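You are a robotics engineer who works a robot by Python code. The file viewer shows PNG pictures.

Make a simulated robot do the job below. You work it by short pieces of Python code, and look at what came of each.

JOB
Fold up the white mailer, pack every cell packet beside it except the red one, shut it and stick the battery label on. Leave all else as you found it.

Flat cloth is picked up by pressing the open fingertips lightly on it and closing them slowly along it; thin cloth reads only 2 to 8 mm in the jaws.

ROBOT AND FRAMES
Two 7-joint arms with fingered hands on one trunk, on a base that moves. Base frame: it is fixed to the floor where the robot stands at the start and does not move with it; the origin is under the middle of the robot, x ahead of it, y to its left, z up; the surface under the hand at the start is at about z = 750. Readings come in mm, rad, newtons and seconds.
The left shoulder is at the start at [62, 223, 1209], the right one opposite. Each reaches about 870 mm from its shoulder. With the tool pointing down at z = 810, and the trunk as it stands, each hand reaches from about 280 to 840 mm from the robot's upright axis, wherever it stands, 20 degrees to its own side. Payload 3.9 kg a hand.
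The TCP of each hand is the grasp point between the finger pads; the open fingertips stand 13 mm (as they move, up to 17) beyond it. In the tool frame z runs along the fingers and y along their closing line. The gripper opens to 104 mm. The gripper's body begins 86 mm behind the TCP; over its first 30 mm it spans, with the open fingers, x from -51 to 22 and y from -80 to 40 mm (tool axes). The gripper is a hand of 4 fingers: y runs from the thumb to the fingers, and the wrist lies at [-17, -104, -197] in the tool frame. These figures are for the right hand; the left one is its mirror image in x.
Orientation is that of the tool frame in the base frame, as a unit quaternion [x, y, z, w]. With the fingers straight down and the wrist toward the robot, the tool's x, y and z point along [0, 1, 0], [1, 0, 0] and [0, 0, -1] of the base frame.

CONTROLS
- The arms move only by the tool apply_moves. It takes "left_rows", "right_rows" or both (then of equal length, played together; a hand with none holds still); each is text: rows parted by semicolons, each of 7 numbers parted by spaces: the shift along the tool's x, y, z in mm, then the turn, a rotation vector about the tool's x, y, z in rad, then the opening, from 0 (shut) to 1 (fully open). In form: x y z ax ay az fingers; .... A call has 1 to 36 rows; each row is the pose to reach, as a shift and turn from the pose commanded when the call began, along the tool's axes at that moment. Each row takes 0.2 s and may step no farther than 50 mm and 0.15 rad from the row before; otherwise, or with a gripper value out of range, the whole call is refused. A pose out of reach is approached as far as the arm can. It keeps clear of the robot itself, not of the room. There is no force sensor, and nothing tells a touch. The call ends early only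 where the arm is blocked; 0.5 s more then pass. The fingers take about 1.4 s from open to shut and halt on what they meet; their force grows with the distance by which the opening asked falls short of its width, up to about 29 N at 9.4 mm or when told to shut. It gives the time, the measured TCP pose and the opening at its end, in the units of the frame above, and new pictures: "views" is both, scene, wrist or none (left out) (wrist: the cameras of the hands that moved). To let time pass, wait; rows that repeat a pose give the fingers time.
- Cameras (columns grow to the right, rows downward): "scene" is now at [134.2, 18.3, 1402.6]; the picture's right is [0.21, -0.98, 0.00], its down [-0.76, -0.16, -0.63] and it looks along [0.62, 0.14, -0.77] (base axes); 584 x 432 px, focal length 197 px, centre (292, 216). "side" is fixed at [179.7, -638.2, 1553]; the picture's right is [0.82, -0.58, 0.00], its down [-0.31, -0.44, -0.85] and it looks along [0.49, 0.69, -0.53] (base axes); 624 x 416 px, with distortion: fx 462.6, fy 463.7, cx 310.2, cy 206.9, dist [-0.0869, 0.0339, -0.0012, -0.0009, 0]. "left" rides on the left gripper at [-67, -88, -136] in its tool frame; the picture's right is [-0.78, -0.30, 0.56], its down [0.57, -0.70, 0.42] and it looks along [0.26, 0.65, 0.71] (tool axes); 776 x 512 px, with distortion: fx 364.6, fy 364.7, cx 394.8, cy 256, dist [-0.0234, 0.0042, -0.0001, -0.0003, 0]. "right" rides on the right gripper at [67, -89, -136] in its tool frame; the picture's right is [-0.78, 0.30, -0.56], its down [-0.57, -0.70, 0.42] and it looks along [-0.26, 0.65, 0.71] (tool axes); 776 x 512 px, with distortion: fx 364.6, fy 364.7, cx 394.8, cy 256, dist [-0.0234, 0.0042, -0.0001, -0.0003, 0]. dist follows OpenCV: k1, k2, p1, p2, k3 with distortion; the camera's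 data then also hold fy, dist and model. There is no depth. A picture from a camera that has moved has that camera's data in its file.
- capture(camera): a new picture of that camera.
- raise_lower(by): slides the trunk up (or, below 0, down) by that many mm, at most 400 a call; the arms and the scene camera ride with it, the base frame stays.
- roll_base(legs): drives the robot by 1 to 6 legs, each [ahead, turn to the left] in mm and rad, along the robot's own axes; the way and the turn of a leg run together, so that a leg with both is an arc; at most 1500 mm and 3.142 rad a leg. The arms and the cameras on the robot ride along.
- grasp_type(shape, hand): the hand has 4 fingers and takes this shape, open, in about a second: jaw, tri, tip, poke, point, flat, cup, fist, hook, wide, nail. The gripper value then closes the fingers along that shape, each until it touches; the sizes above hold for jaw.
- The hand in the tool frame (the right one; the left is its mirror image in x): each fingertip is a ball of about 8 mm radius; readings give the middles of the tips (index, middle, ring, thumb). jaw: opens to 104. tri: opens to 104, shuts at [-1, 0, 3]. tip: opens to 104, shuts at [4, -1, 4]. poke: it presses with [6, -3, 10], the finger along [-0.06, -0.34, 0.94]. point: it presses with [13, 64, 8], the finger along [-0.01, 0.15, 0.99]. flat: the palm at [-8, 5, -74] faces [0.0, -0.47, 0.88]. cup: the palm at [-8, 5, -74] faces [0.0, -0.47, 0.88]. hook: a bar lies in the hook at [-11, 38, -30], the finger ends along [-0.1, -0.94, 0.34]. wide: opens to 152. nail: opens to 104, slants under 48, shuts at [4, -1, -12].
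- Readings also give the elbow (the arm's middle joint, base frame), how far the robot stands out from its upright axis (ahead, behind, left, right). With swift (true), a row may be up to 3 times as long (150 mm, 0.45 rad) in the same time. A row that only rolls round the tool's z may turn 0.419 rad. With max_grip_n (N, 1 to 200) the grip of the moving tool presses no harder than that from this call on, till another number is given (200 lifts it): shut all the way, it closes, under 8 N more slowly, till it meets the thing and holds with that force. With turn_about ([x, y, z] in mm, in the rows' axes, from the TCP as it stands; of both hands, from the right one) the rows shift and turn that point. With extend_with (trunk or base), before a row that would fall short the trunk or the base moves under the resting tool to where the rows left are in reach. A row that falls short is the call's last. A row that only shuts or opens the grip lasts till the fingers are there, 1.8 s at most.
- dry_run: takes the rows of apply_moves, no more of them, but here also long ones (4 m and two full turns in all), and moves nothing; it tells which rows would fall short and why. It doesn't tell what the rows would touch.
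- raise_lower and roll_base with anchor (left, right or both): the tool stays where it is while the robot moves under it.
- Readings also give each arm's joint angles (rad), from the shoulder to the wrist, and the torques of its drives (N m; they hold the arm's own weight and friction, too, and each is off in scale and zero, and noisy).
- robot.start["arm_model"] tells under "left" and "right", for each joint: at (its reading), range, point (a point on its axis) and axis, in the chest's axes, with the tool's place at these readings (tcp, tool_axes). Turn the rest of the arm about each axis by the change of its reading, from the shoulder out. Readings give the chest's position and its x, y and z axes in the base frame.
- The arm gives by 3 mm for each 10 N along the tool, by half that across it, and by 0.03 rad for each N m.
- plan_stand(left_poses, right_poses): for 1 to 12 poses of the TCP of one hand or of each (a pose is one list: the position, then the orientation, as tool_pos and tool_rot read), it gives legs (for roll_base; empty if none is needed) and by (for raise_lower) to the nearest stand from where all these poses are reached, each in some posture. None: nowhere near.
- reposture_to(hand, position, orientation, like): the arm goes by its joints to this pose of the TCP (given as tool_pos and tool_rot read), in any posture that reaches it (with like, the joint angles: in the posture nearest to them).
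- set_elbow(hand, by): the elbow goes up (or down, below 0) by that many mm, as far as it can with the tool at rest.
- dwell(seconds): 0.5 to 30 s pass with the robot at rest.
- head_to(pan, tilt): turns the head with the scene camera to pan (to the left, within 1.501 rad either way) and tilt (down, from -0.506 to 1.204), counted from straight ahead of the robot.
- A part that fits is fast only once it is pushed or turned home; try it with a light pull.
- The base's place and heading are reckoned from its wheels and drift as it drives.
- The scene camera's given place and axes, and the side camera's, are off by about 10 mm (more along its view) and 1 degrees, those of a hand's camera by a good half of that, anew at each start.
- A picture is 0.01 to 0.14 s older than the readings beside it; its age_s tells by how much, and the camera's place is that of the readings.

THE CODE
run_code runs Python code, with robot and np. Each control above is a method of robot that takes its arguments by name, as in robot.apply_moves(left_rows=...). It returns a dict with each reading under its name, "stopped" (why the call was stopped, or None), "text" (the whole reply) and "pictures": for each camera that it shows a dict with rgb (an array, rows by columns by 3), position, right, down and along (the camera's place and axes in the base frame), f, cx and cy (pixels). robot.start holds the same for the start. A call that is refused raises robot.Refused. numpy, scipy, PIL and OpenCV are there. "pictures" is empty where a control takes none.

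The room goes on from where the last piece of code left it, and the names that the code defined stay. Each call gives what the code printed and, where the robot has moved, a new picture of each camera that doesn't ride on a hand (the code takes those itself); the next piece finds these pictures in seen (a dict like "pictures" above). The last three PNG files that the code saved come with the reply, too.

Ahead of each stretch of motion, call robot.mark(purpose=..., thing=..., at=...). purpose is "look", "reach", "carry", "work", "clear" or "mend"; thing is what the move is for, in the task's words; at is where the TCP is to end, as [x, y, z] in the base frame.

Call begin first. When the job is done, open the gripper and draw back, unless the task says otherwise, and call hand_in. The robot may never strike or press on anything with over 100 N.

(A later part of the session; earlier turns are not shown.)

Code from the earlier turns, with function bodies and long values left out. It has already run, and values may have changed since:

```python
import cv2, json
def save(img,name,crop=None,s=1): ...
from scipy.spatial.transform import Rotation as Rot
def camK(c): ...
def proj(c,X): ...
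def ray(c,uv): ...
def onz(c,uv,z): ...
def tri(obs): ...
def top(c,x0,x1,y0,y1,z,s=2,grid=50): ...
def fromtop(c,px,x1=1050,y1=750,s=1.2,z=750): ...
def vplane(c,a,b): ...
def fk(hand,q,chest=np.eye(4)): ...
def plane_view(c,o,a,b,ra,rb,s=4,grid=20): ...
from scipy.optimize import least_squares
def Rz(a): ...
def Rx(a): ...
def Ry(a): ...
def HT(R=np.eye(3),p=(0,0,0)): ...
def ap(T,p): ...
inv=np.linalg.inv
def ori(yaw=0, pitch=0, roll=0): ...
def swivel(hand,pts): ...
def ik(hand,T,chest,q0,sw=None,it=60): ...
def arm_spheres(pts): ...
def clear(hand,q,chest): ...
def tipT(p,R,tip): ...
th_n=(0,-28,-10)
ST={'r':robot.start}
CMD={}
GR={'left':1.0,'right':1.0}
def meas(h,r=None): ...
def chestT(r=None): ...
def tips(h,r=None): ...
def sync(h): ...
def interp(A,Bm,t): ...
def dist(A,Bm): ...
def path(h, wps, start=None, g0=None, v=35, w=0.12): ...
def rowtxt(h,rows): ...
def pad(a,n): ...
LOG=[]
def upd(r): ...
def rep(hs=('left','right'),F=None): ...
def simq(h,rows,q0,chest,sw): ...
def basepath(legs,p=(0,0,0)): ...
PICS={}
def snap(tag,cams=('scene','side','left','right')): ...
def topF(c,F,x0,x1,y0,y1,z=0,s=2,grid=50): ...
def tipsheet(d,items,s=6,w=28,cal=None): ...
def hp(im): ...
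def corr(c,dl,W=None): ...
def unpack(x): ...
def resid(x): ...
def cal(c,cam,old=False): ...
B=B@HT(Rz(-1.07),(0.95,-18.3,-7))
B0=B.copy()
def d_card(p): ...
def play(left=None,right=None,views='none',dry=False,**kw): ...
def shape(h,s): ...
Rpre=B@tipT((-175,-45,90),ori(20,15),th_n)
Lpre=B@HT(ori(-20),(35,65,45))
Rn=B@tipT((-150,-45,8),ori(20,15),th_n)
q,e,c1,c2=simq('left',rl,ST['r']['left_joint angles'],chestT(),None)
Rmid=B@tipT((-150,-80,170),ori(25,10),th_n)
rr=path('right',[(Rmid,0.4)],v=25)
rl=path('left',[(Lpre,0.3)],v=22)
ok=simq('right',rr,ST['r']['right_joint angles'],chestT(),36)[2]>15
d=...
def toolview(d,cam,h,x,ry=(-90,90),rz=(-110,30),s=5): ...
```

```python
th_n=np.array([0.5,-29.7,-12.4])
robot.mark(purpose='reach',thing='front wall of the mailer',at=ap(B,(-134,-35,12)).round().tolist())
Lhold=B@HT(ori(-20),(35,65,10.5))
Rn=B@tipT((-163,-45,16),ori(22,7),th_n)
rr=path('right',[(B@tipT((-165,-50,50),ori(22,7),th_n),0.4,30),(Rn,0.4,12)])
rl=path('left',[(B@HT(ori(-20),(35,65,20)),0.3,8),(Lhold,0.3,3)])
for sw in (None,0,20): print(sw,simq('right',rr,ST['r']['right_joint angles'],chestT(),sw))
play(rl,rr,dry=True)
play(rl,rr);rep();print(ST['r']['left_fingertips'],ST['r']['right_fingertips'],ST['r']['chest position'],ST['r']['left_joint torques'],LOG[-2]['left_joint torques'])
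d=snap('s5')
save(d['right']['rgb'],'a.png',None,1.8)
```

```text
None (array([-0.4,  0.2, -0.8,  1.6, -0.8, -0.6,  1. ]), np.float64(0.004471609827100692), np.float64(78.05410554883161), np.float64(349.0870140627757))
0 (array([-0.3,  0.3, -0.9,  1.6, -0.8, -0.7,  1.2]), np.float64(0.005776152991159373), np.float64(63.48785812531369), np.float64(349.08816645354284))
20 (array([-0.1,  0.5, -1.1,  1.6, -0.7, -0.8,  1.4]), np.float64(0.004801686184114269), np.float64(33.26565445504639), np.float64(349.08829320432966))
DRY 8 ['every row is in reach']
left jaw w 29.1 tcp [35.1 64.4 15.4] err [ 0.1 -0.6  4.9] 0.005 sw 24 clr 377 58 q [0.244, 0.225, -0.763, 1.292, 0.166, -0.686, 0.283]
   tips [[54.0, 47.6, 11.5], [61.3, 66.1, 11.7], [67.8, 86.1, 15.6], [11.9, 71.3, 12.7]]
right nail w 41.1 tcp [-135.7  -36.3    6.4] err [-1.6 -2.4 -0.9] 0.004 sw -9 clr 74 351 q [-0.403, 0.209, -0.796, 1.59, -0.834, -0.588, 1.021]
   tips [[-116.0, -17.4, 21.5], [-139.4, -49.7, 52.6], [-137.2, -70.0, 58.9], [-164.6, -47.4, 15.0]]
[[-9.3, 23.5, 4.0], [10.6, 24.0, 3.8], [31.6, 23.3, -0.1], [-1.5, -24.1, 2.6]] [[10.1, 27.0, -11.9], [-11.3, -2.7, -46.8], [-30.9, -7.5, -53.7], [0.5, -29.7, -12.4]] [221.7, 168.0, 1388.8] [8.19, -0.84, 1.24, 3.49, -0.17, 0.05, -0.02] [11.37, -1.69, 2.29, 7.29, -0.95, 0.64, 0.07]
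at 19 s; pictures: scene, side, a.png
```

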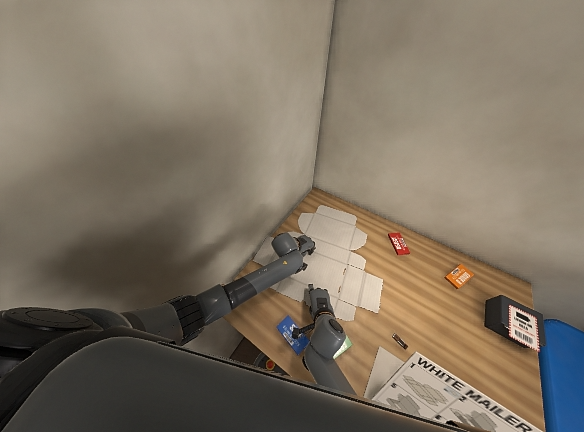

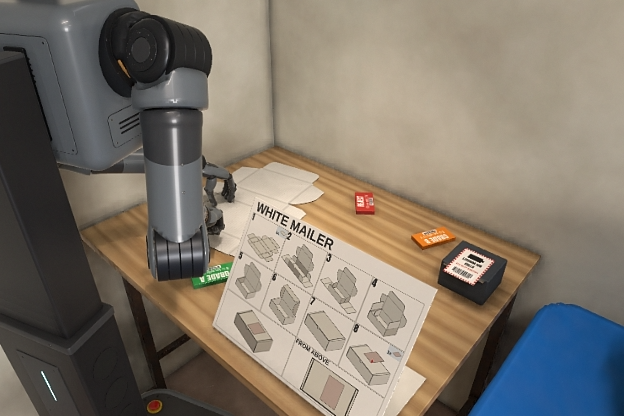

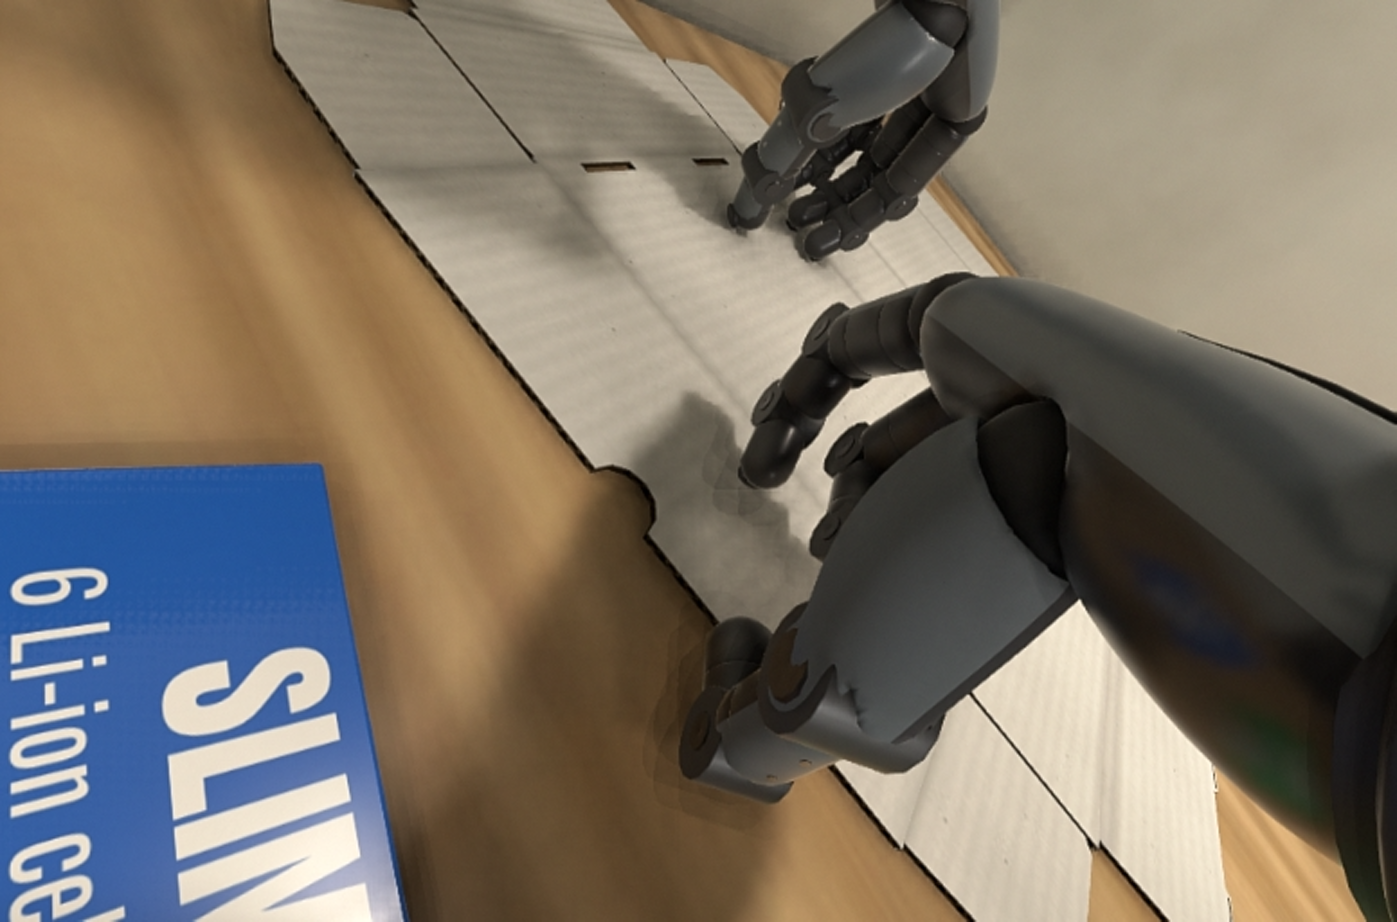

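```python
Rth=ori(22,7)
play(right=path('right',[(B@tipT((-159,-45,9.0),Rth,th_n),0.4,3)]));rep(['right']);print(ST['r']['right_fingertips'],ST['r']['right_joint torques'],LOG[-2]['right_joint torques'])
d=snap('s6',('left','right'))
save(d['right']['rgb'],'a.png',(320,280,520,480),5)
```

```text
right nail w 41.1 tcp [-129.6  -34.7   -0.7] err [ 0.5 -0.9 -1. ] 0.004 sw -7 clr 69 350 q [-0.372, 0.218, -0.805, 1.557, -0.836, -0.585, 1.058]
   tips [[-109.9, -15.9, 14.4], [-133.2, -48.2, 45.5], [-131.1, -68.5, 51.8], [-158.5, -45.8, 7.9]]
[[10.1, 27.0, -11.9], [-11.3, -2.7, -46.8], [-30.9, -7.5, -53.7], [0.5, -29.7, -12.4]] [0.24, -3.47, -0.29, 5.36, -0.97, 0.27, 0.03] [0.34, -3.0, -0.51, 5.19, -1.0, 0.26, 0.06]
at 20 s; pictures: scene, side, a.png
```

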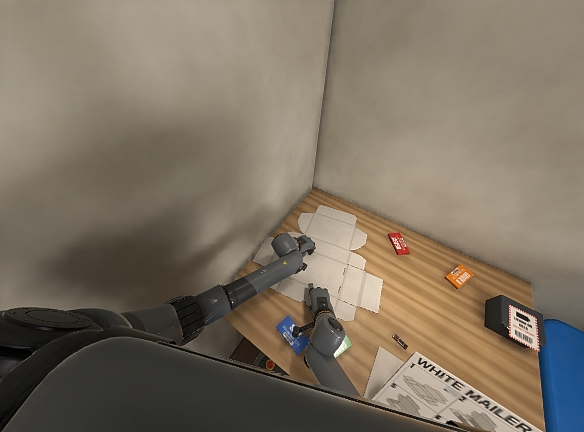

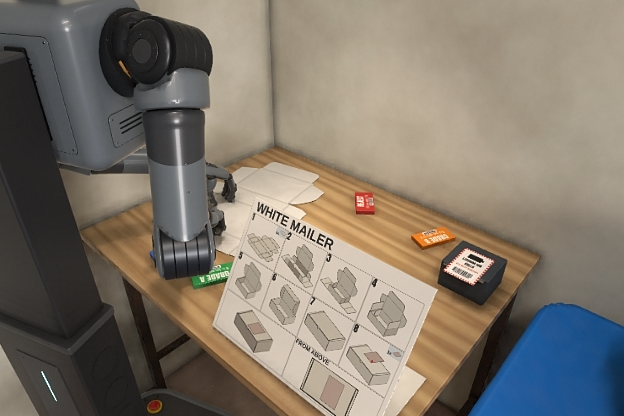

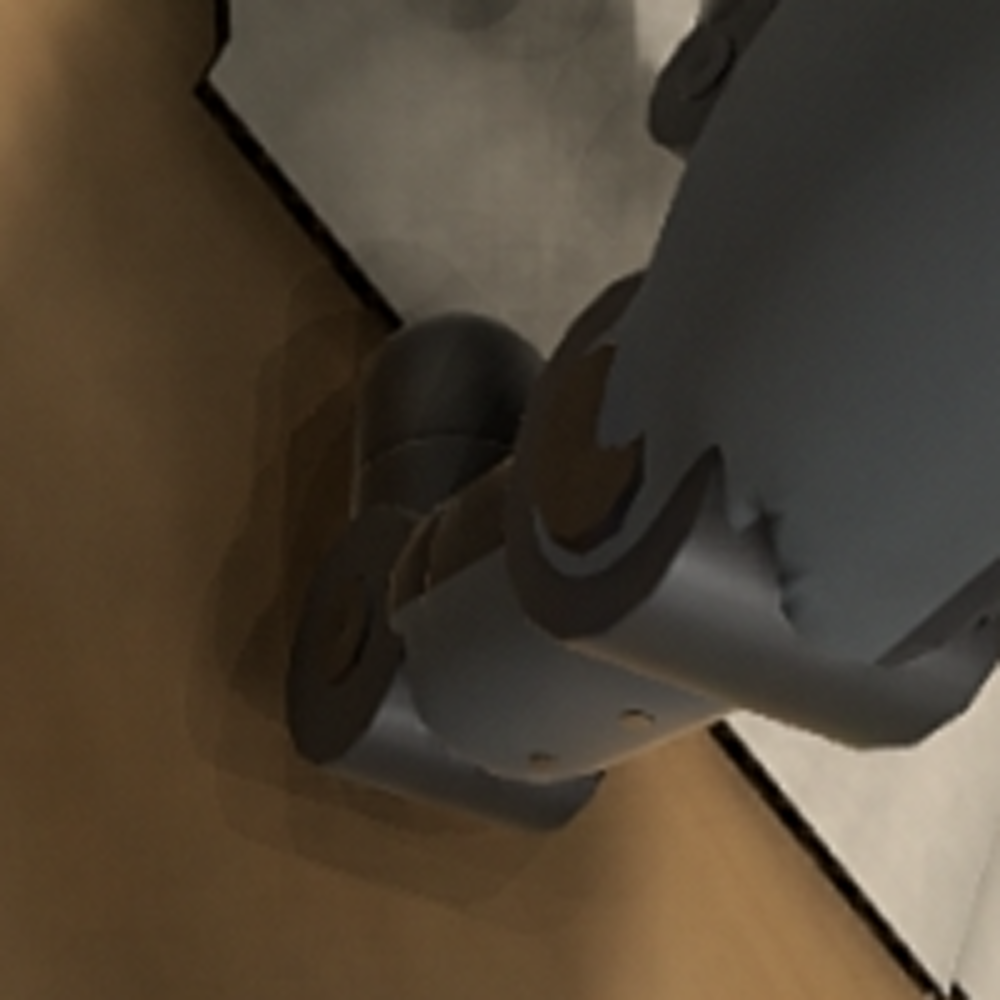

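```python
play(right=path('right',[(B@tipT((-157,-45,6.5),Rth,th_n),0.4,2)]));rep(['right']);print(ST['r']['right_fingertips'],ST['r']['right_joint torques'])
```

```text
right nail w 41.4 tcp [-128.1  -33.8   -1.3] err [-0.   0.   0.9] 0.001 sw -7 clr 69 348 q [-0.365, 0.211, -0.803, 1.543, -0.838, -0.581, 1.061]
   tips [[-108.4, -15.0, 13.8], [-131.7, -47.4, 44.8], [-129.5, -67.7, 51.1], [-158.2, -44.5, 8.7]]
[[10.1, 27.0, -11.9], [-11.3, -2.7, -46.8], [-30.9, -7.5, -53.7], [1.3, -30.4, -13.8]] [1.34, -3.25, -0.37, 4.69, -0.78, 0.22, -0.03]
at 21 s; pictures: scene, side
```

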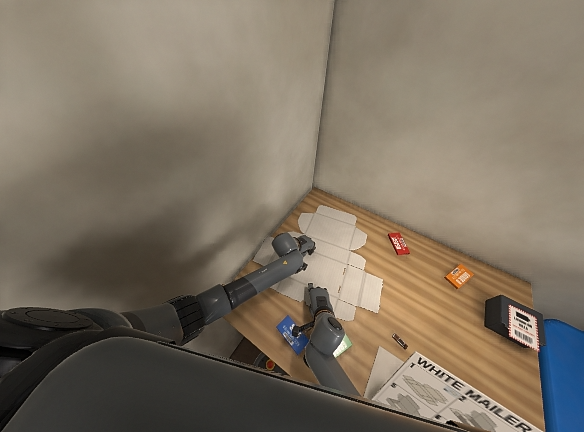

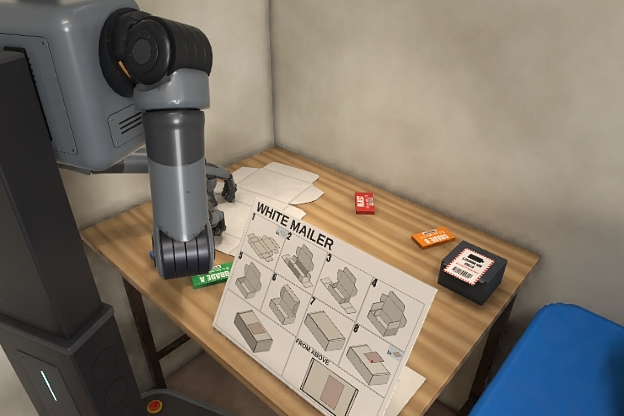

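```python
robot.mark(purpose='work',thing='front wall of the mailer',at=ap(B,(-118,-34,0)).round().tolist())
play(right=path('right',[(B@tipT((-147,-45,7.2),Rth,th_n),0.4,3)]));rep();print(ST['r']['right_fingertips'],ST['r']['right_joint torques'])
d=snap('s7',('left','right'))
save(d['right']['rgb'],'a.png',(200,150,560,510),3.5)
```

```text
left jaw w 31.4 tcp [34.3 63.6 14.7] err [-0.7 -1.4  4.2] 0.004 sw 24 clr 376 58 q [0.244, 0.223, -0.764, 1.286, 0.166, -0.684, 0.283]
   tips [[53.2, 46.7, 10.8], [59.3, 66.2, 11.0], [67.1, 85.2, 14.9], [11.7, 71.3, 11.4]]
right nail w 41.7 tcp [-121.1  -34.3    0. ] err [-3.  -0.4  1.5] 0.002 sw -5 clr 66 346 q [-0.344, 0.211, -0.799, 1.541, -0.801, -0.59, 1.04]
   tips [[-101.3, -15.4, 15.0], [-124.6, -47.8, 46.2], [-122.4, -68.1, 52.4], [-151.6, -46.6, 9.7]]
[[10.1, 27.0, -11.9], [-11.3, -2.7, -46.8], [-30.9, -7.5, -53.7], [0.0, -31.5, -13.6]] [4.48, -3.82, 1.2, 5.22, -1.52, 0.4, 0.1]
at 22 s; pictures: scene, side, a.png
```

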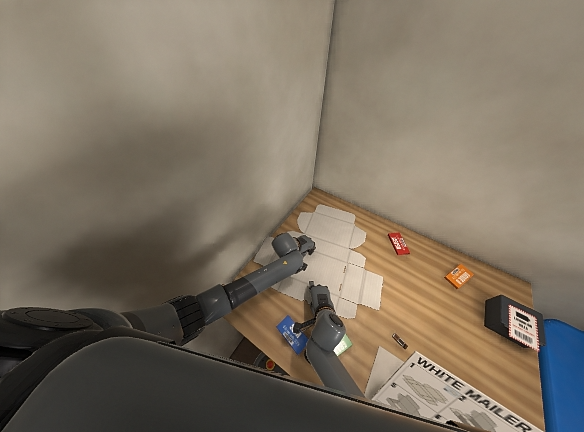

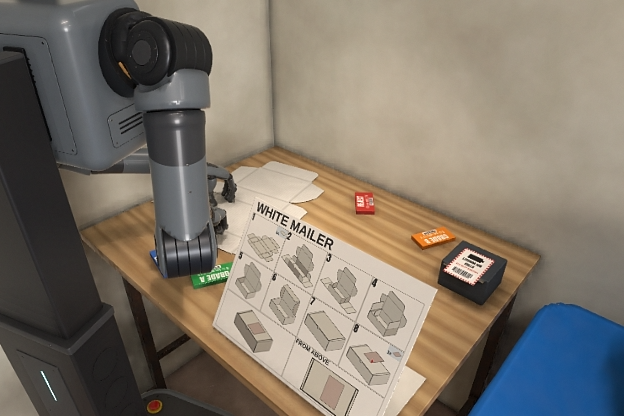

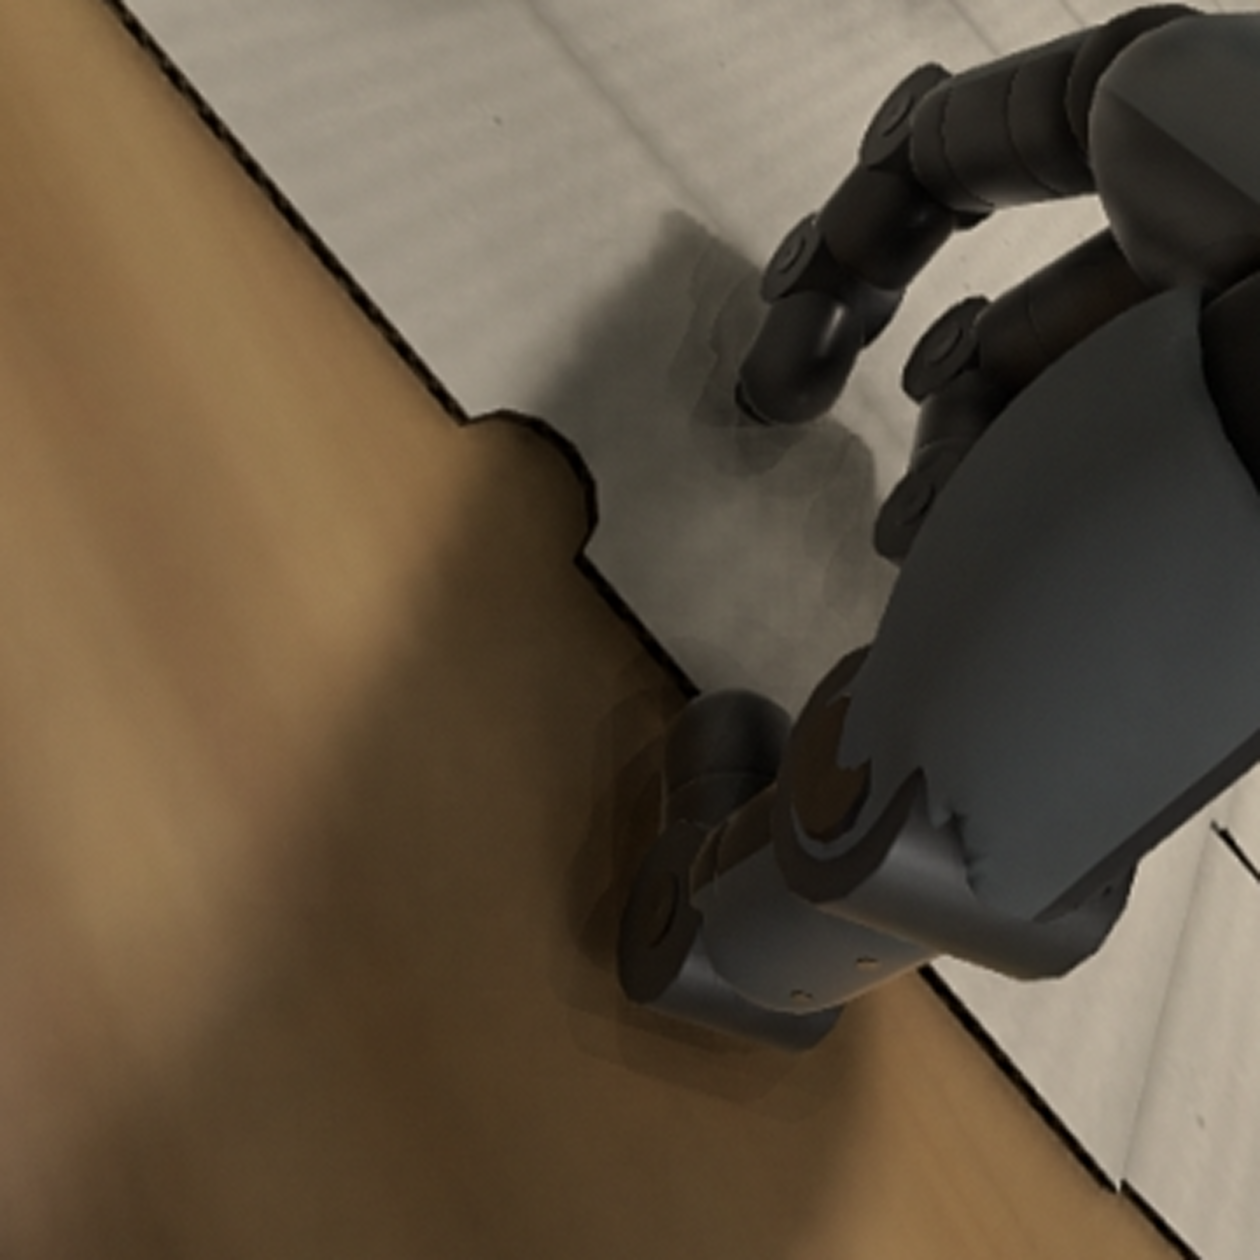

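```python
def about(p,R): return HT(R,np.array(p,float)-R@np.array(p,float))
A0=tipT((-147.5,-45,8.2),Rth,th_n)
rows=[(B@about((-75.5,0,1.5),Ry(a))@A0,0.4) for a in (1,3,6,10,15)]
play(right=rows);rep(['right']);print(ST['r']['right_fingertips'],ST['r']['right_joint torques'])
d=snap('s8',('left','right'))
save(d['right']['rgb'],'a.png',None,1.6)
```

```text
right nail w 40.8 tcp [-117.1  -31.9   11. ] err [0.5 2.  0.3] 0.004 sw 7 clr 41 336 q [-0.208, 0.267, -0.833, 1.681, -0.253, -0.881, 0.763]
   tips [[-94.1, -13.0, 20.4], [-108.6, -45.3, 56.5], [-104.9, -65.6, 62.1], [-141.5, -43.4, 27.8]]
[[10.1, 27.0, -11.9], [-11.3, -2.7, -46.8], [-30.9, -7.5, -53.7], [-0.3, -28.8, -13.5]] [4.3, -3.17, 0.63, 5.1, -1.26, 0.26, 0.07]
at 24 s; pictures: scene, side, a.png
```

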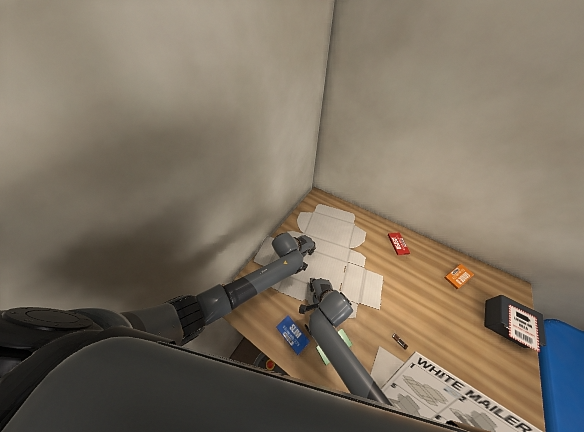

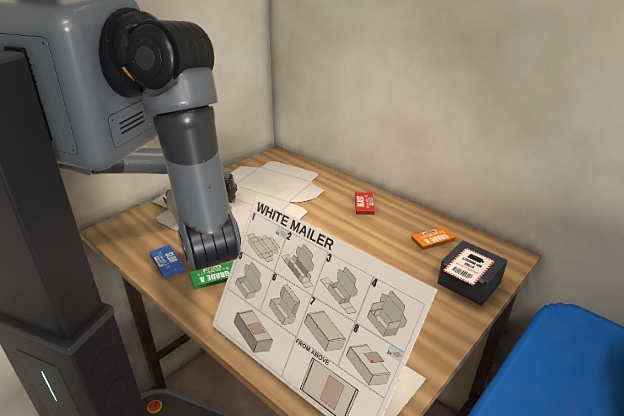

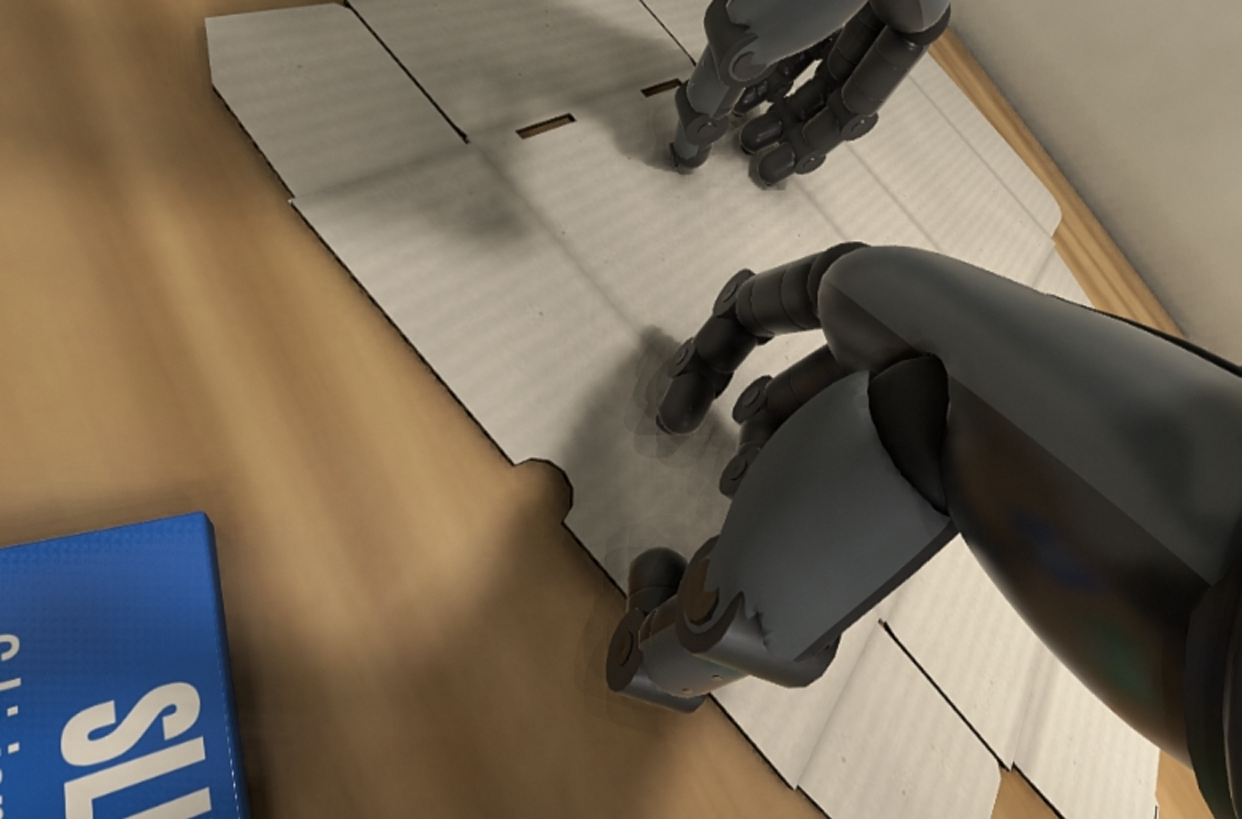

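```python
save(np.vstack([topF(cal(PICS[t]['right'],'right'),B,-180,-60,-130,200,2.5,4,25) for t in ('s6','s7','s8')]),'a.png')
```

```text
at 24 s; pictures: a.png
```

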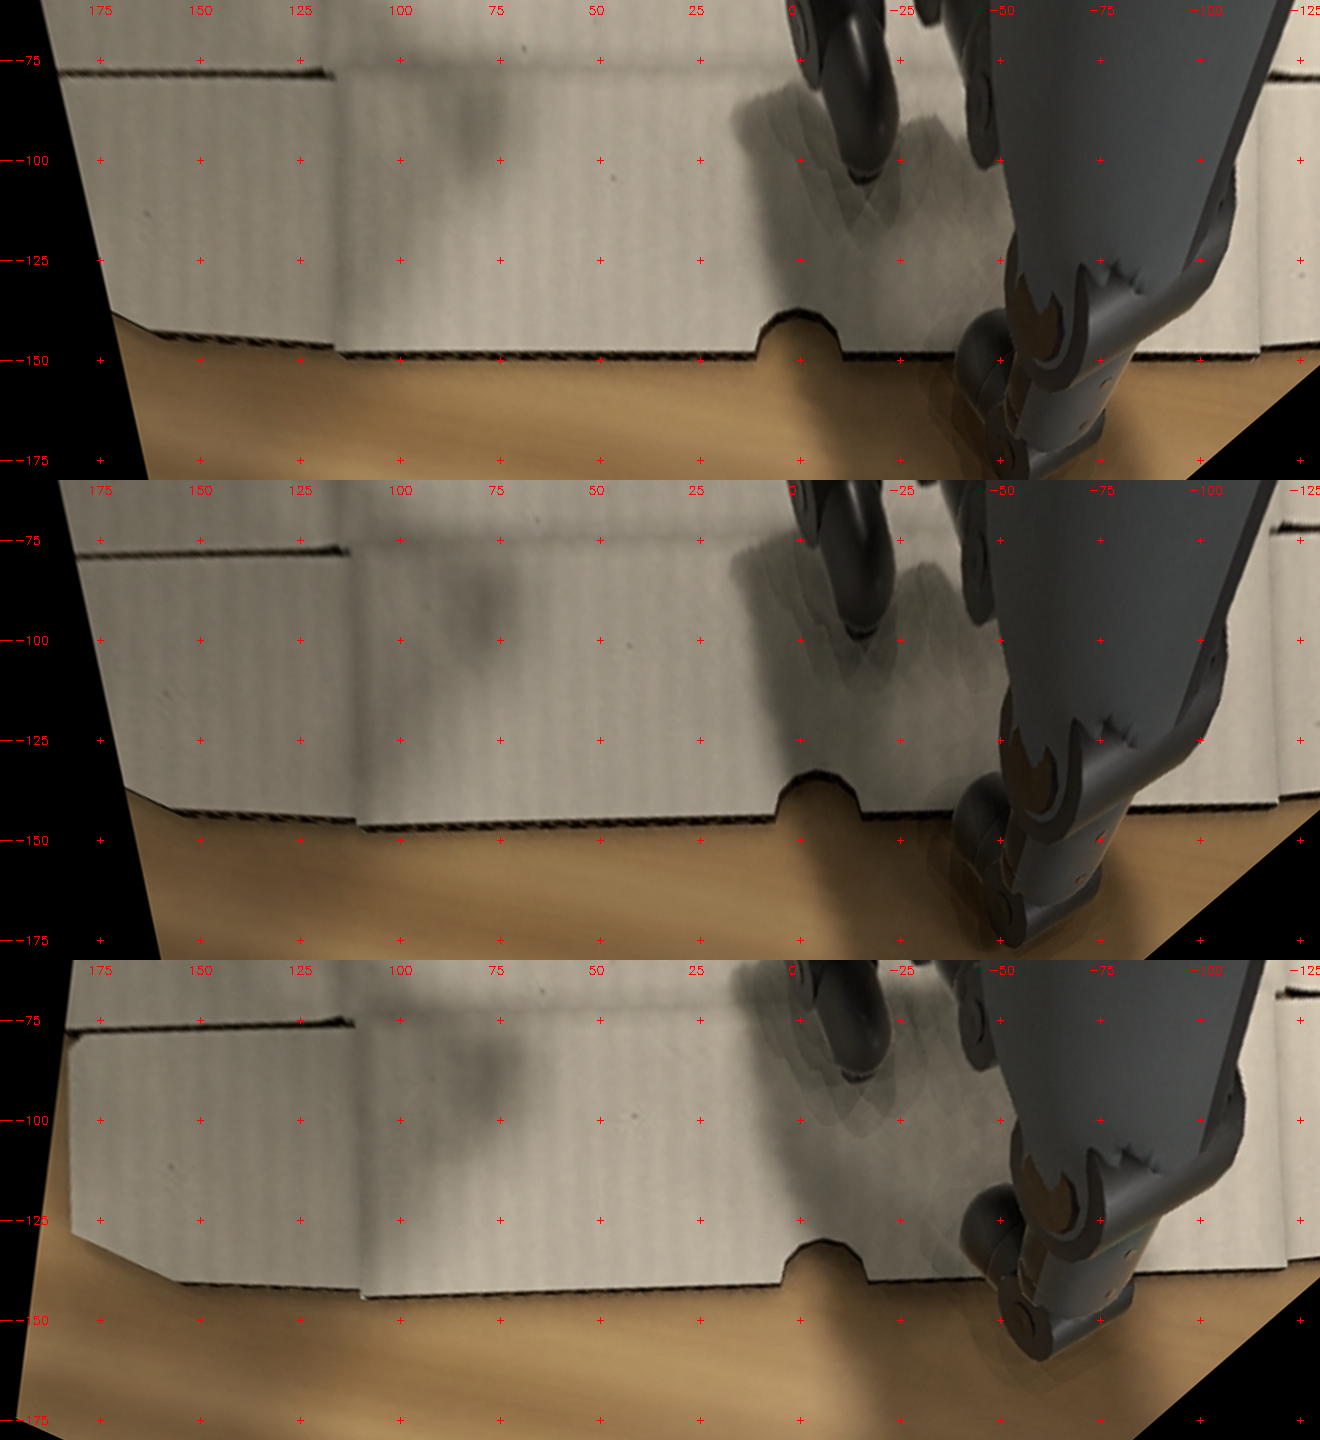

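```python
a,_=tipsheet(PICS['s7'],[('right','right',3),('right','right',0),('right','left',3),('right','left',0)],7,26,cal)
b,_=tipsheet(PICS['s3'],[('right','right',3),('right','right',0),('right','left',3),('right','left',0)],7,26,cal)
save(np.vstack([a,b]),'a.png')
im=PICS['s3']['right']['rgb'];g=lambda im:np.clip(255*(im/255.)**0.6,0,255).astype(np.uint8)
save(np.hstack([g(im[70:120,110:160]),g(im[65:115,25:75]),g(PICS['s0']['left']['rgb'][460:510,420:470])]),'b.png',None,10)
```

```text
at 24 s; pictures: a.png, b.png
```

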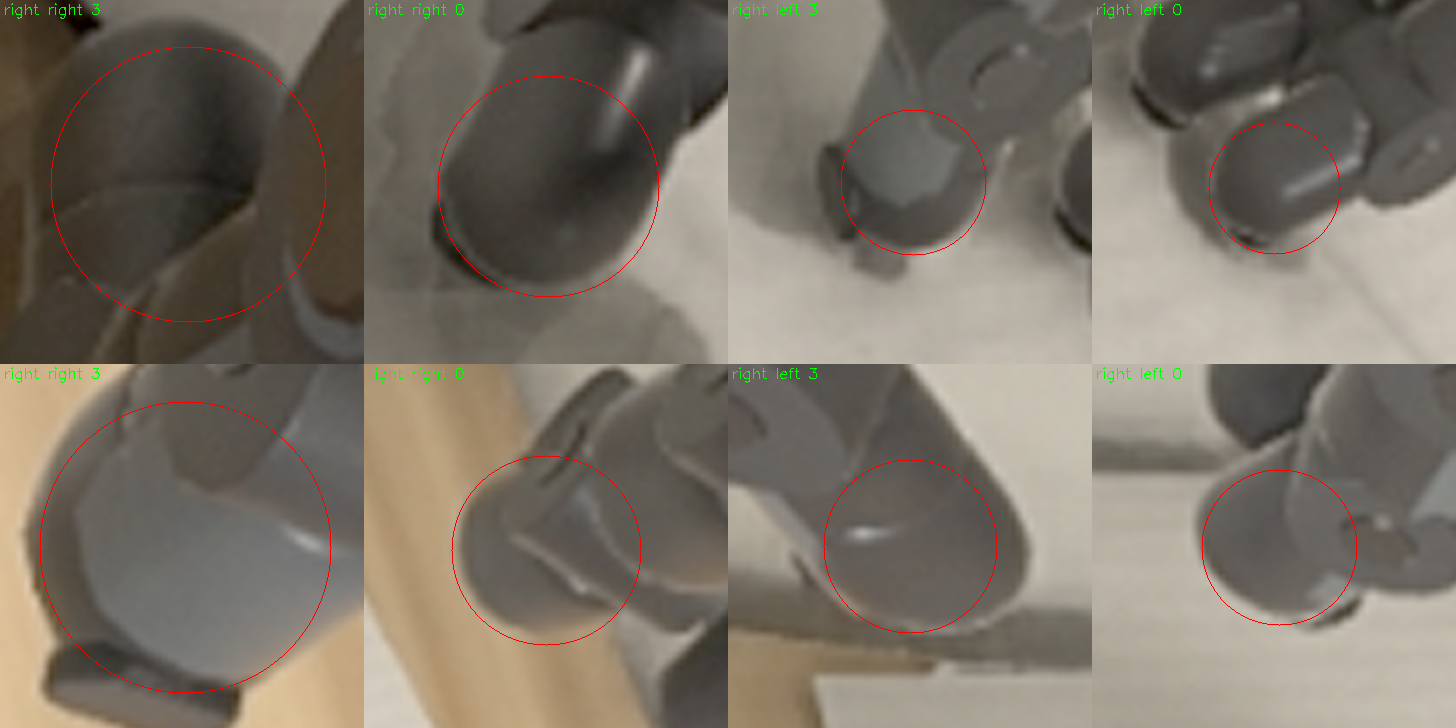

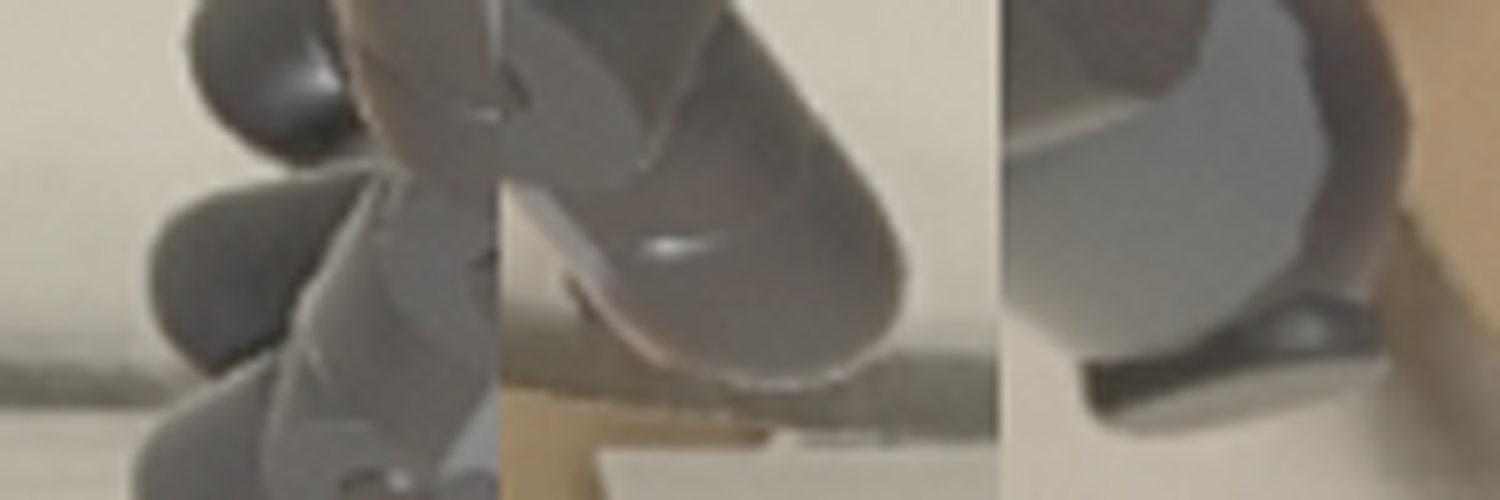

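```python
def crop(c,x,y,w=30,s=8,gam=0.55):
    M=np.float32([[s,0,-(x-w)*s],[0,s,-(y-w)*s]]);im=cv2.warpAffine(c['rgb'],M,(2*w*s,2*w*s),flags=cv2.INTER_CUBIC)
    im=np.clip(255*(im/255.)**gam,0,255).astype(np.uint8)
    for k in range(-w+5,w,10):
        cv2.putText(im,str(x+k),((k+w)*s-12,12),0,0.4,(255,0,0),1);cv2.putText(im,str(y+k),(0,(k+w)*s+4),0,0.4,(255,0,0),1)
        for j in range(-w+5,w,10): cv2.circle(im,((k+w)*s,(j+w)*s),1,(255,0,0),-1)
    return im
save(np.vstack([np.hstack([crop(PICS['s3']['left'],410,380),crop(PICS['s3']['right'],40,65),crop(PICS['s4']['right'],390,405)]),
 np.hstack([crop(PICS['s4']['right'],425,245),crop(PICS['s3']['right'],155,115),crop(PICS['s3']['left'],385,255)])]),'a.png')
```

```text
at 24 s; pictures: a.png
```

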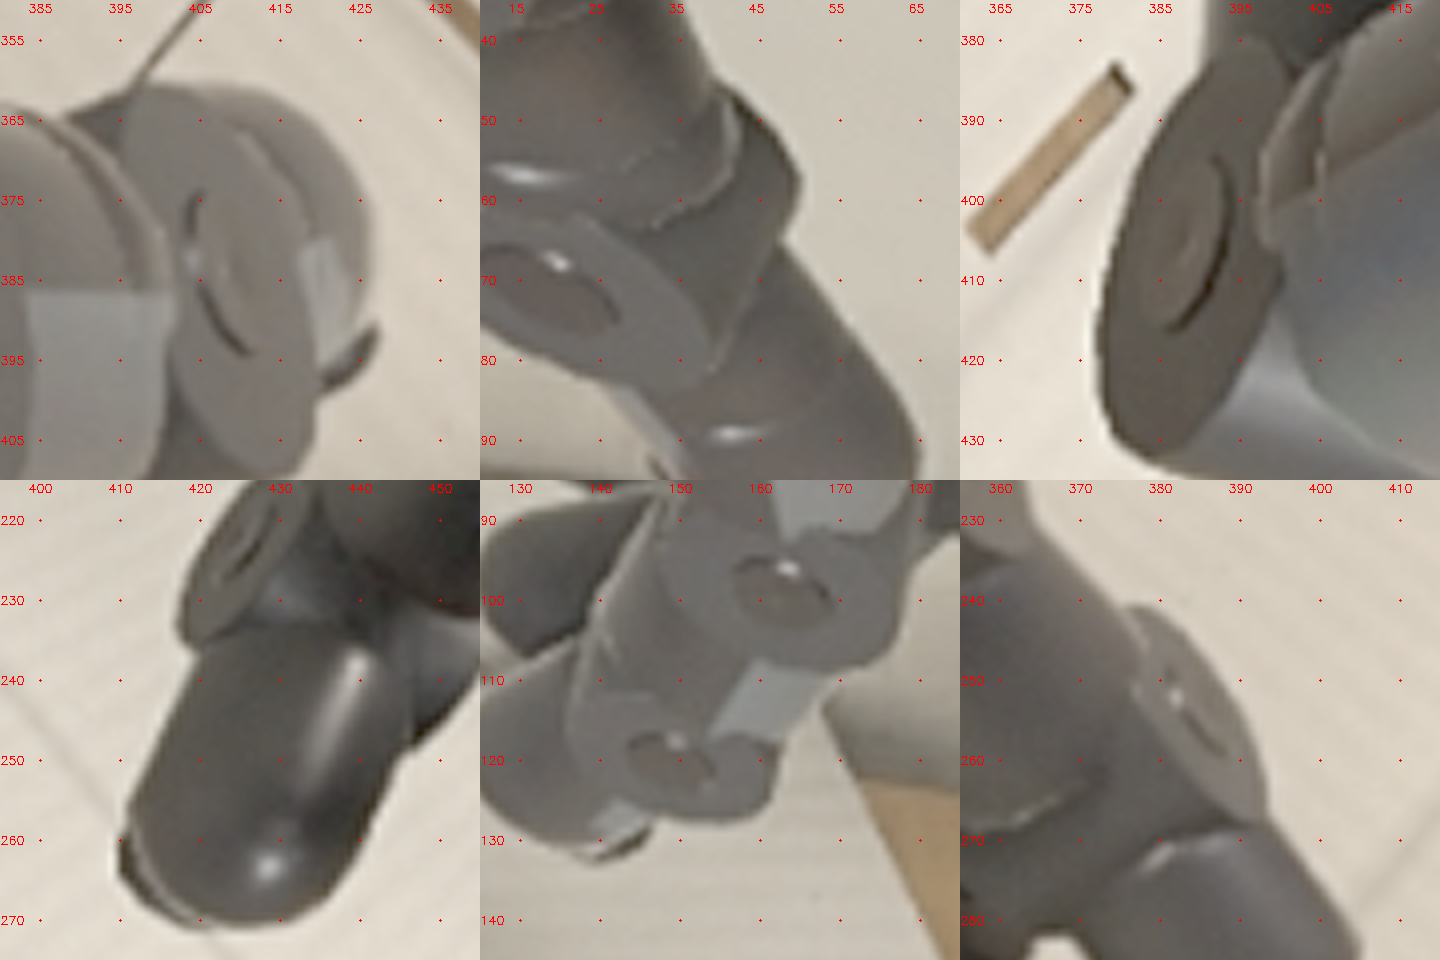

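```python
d3=PICS['s3'];d4=PICS['s4']
IL=inv(meas('left',d3['r']));IR=inv(meas('right',d4['r']))
for nm,i,uvl,uvr,uvn in (('thumb',3,(409,384),(18.5,71),(388.5,405.5)),('index',0,(384.5,254.5),(149,120),(424,224))):
    X,e=tri([(cal(d3['left'],'left'),uvl),(cal(d3['right'],'right'),uvr)]);X=ap(IL,X);t=np.array(d3['r']['left_fingertips'][i]);Ld=np.linalg.norm(X-t)
    print(nm,'hub',X,e,'tip',t,'L',Ld)
    p,v=ray(cal(d4['right'],'right'),[uvn]);t=np.array(d4['r']['right_fingertips'][i])
    for s in np.arange(110,220,2.0):
        Y=ap(IR,p+v[0]*s)
        if abs(np.linalg.norm(Y-t)-Ld)<2: print('   ',Y,np.linalg.norm(Y-t).round(1),'slope below horizontal %.0f'%np.degrees(np.arctan2(t[2]-Y[2],abs(t[1]-Y[1]))))
```

```text
thumb hub [ -9.6 -34.3 -16.5] [np.float64(0.0862664768627342), np.float64(0.08626647686286577)] tip [ -1.5 -24.1   2.6] L 23.121272746817752
    [  7.4 -51.9 -21.4] 25.0 slope below horizontal 22
    [  6.5 -51.3 -19.7] 23.6 slope below horizontal 19
    [  5.6 -50.6 -18.1] 22.3 slope below horizontal 15
    [ -5.8 -42.    3.6] 21.1 slope below horizontal -52
    [ -6.7 -41.3   5.3] 22.3 slope below horizontal -57
    [ -7.6 -40.7   6.9] 23.6 slope below horizontal -60
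    [ -8.5 -40.    8.6] 25.0 slope below horizontal -64
index hub [-16.8  31.7  -9.3] [np.float64(0.0034134652127301066), np.float64(0.0034134652128236325)] tip [-8.7 23.4  4.2] L 17.79906530696297
    [ 22.4  29.4 -27. ] 19.6 slope below horizontal 81
    [ 21.9  30.9 -25.7] 18.6 slope below horizontal 74
    [ 21.4  32.4 -24.4] 17.7 slope below horizontal 67
    [ 20.8  33.8 -23.2] 17.0 slope below horizontal 59
    [ 20.3  35.3 -21.9] 16.5 slope below horizontal 50
    [ 19.8  36.8 -20.7] 16.3 slope below horizontal 42
    [ 19.2  38.2 -19.4] 16.3 slope below horizontal 34
    [ 18.7  39.7 -18.2] 16.6 slope below horizontal 26
    [ 18.2  41.1 -16.9] 17.0 slope below horizontal 19
    [ 17.7  42.6 -15.6] 17.7 slope below horizontal 13
    [ 17.1  44.1 -14.4] 18.6 slope below horizontal 8
    [ 16.6  45.5 -13.1] 19.7 slope below horizontal 4
at 24 s; pictures: none, as the robot has not moved
```

```python
PAN={}
def addp(n,par,hp_,ax,poly): PAN[n]=(par,np.array(hp_,float),np.array(ax,float),np.array(poly,float))
addp('floor',None,(0,0),(0,0),[(-75.5,-118),(-75.5,118),(75.5,118),(75.5,-118)])
addp('F','floor',(-75.5,0),(0,1),[(-75.5,-115.5),(-146.5,-115.5),(-146.5,-10.5),(-139,-7.5),(-136,0),(-139,7.5),(-146.5,10.5),(-146.5,115.5),(-75.5,115.5)])
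addp('K','floor',(75.5,0),(0,-1),[(75.5,-115.5),(146,-115.5),(146,115.5),(75.5,115.5)])
addp('lid','K',(146,0),(0,-1),[(146,-107.5),(294,-107.5),(294,107.5),(146,107.5)])
addp('tuck','lid',(294,0),(0,-1),[(294,-102),(342,-102),(354,-97),(360,-85),(360,85),(354,97),(342,102),(294,102)])
for s,n in ((1,'L'),(-1,'R')):
    for t,m in ((-1,'F'),(1,'K')):
        addp('e'+m+n,m,(0,115.5*s),(s,0),[(t*a,s*b) for a,b in [(79,115.5),(79,186.5),(129,186.5),(141.5,162),(144.5,115.5)]])
    addp('w'+n,'lid',(0,107.5*s),(s,0),[(a,s*b) for a,b in [(148,107.5),(152,121),(163,137),(185,155),(213,169),(267,169),(286,107.5)]])
    addp('o'+n,'floor',(0,118*s),(s,0),[(-77,118*s),(-77,190*s),(77,190*s),(77,118*s)])
    addp('s'+n,'o'+n,(0,190*s),(s,0),[(-73,190*s),(-73,196*s),(73,196*s),(73,190*s)])
    addp('i'+n,'s'+n,(0,196*s),(s,0),[(a,s*b) for a,b in [(-73,196),(-70,265.5),(-53,265.5),(-53,268.5),(-26,268.5),(-26,265.5),(26,265.5),(26,268.5),(53,268.5),(53,265.5),(70,265.5),(73,196)]])
ANG={k:0. for k in PAN}
ZH=2.0
def panT(n,A):
    par,h,ax,_=PAN[n]
    if par is None: return np.eye(4)
    return panT(par,A)@about((*h,ZH),Rot.from_rotvec(np.r_[ax,0]*np.radians(A.get(n,0))).as_matrix())
def ppt(n,vu,A=None,off=0): return ap(panT(n,ANG if A is None else A),np.r_[vu,ZH+off])
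SLOTS=[[(t*24,s*109.5),(t*55,s*109.5),(t*55,s*114.5),(t*24,s*114.5)] for s in (1,-1) for t in (1,-1)]
def overlay(d,cam,A=None,Bm=None,s=1.6,box=None,only=None,gam=0.8):
    A=ANG if A is None else A;Bm=B if Bm is None else Bm
    c=cal(d[cam],cam);im=c['rgb'];x0=y0=0
    if box: x0,y0,x1,y1=box;im=im[y0:y1,x0:x1]
    im=cv2.resize(im,None,fx=s,fy=s,interpolation=cv2.INTER_CUBIC);im=np.clip(255*(im/255.)**gam,0,255).astype(np.uint8)
    for n,poly in [(n,PAN[n][3]) for n in PAN]+[('floor',np.array(q,float)) for q in SLOTS]:
        if only is not None and n not in only: continue
        pl=np.vstack([np.linspace(poly[i],poly[(i+1)%len(poly)],6) for i in range(len(poly))])
        uv=proj(c,ap(Bm@panT(n,A),np.c_[pl,np.full(len(pl),ZH+0.5)]))
        ok=(np.abs(uv)<1500).all(1);uv=((uv-[x0,y0]+0.5)*s-0.5).round().astype(int)
        for i in range(len(uv)-1):
            if ok[i] and ok[i+1]: cv2.line(im,tuple(map(int,uv[i])),tuple(map(int,uv[i+1])),(255,0,0),1)
    return im
def fit(obs,free=(),pose=True,setit=True):
    # obs: (snap,cam,panel,(v,u),(px,py))
    global B
    def mk(x):
        A=dict(ANG);A.update(zip(free,x[3:]));return B@HT(Rz(x[2]),(x[0],x[1],0)),A
    def f(x):
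        Bm,A=mk(x);o=[]
        for d_,cam,n,vu,uv in obs: o+=list(proj(cal(d_[cam],cam),ap(Bm,ppt(n,vu,A,0.5)))-uv)
        return np.r_[o,x[:3]*(0.02 if pose else 100),(x[3:]-[ANG[k] for k in free])*0.003]
    s=least_squares(f,np.r_[0,0,0,[ANG[k] for k in free]]);Bm,A=mk(s.x)
    print('fit pose',s.x[:3],dict(zip(free,s.x[3:].round(1))),'res',s.fun[:2*len(obs)])
    if setit: B=Bm;ANG.update(A)
    return Bm,A
B=B0@HT(Rz(2.0),(6.0,-0.9,0))
save(overlay(PICS['s8'],'right'),'a.png');save(overlay(PICS['s8'],'left'),'b.png')
```

```text
at 24 s; pictures: a.png, b.png
```

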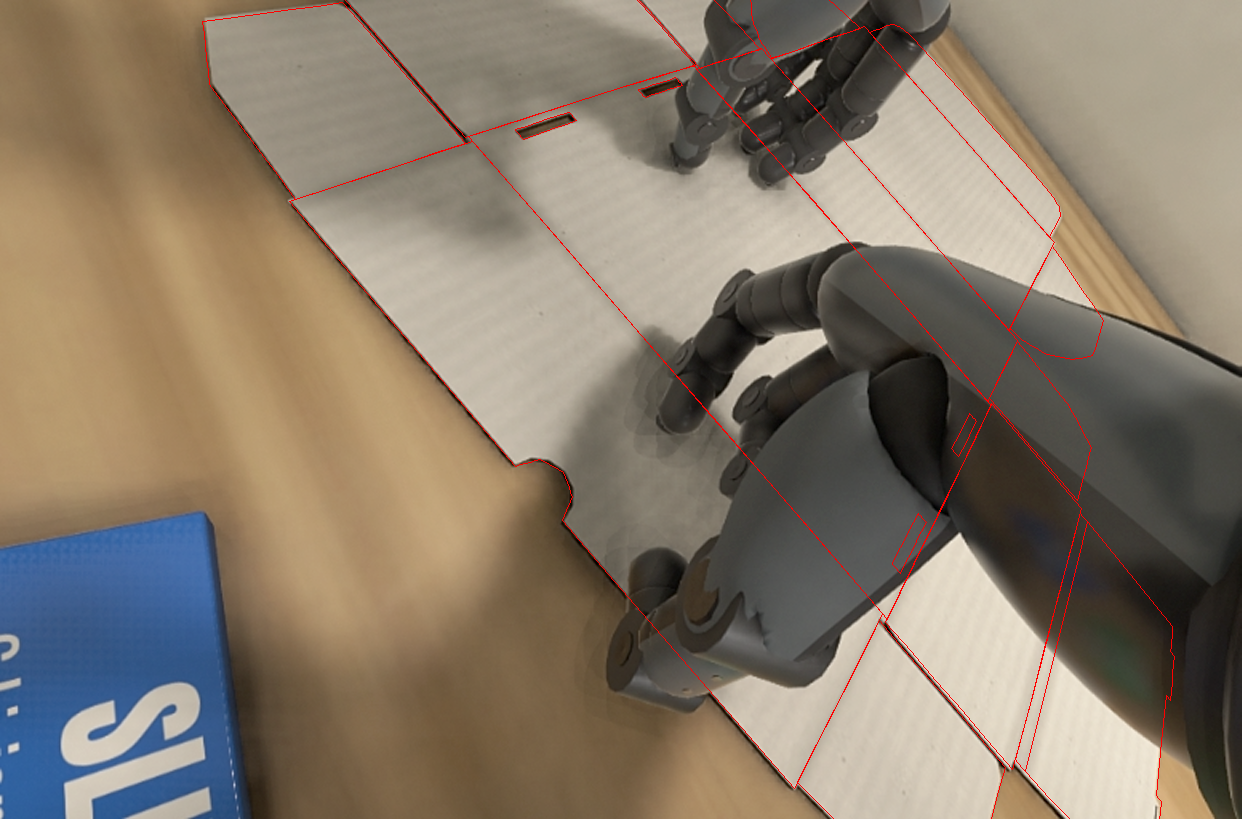

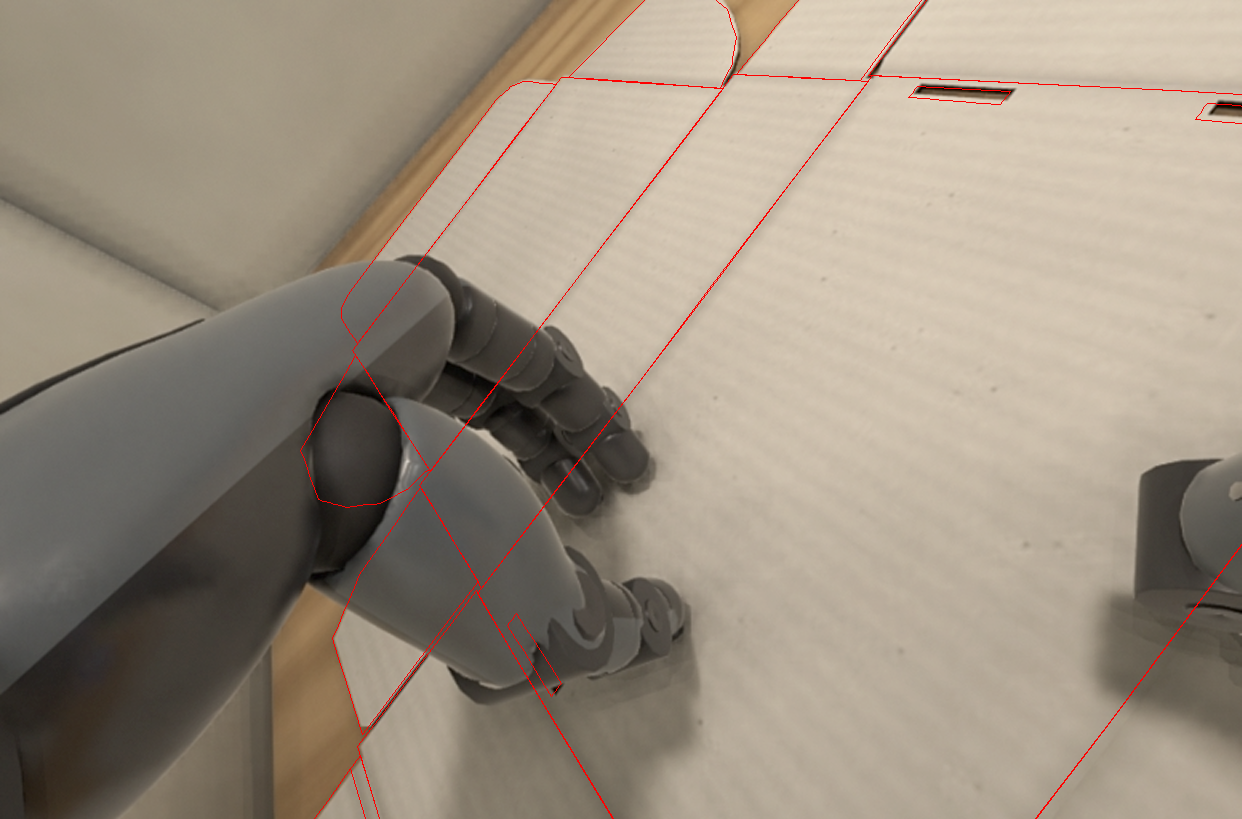

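```python
from scipy.optimize import brentq
from matplotlib.path import Path as MPath
```

```text
Traceback (most recent call last):
  File "code32", line 3, in <module>
    from matplotlib.path import Path as MPath
ModuleNotFoundError: No module named 'matplotlib'
at 24 s; pictures: none, as the robot has not moved
```

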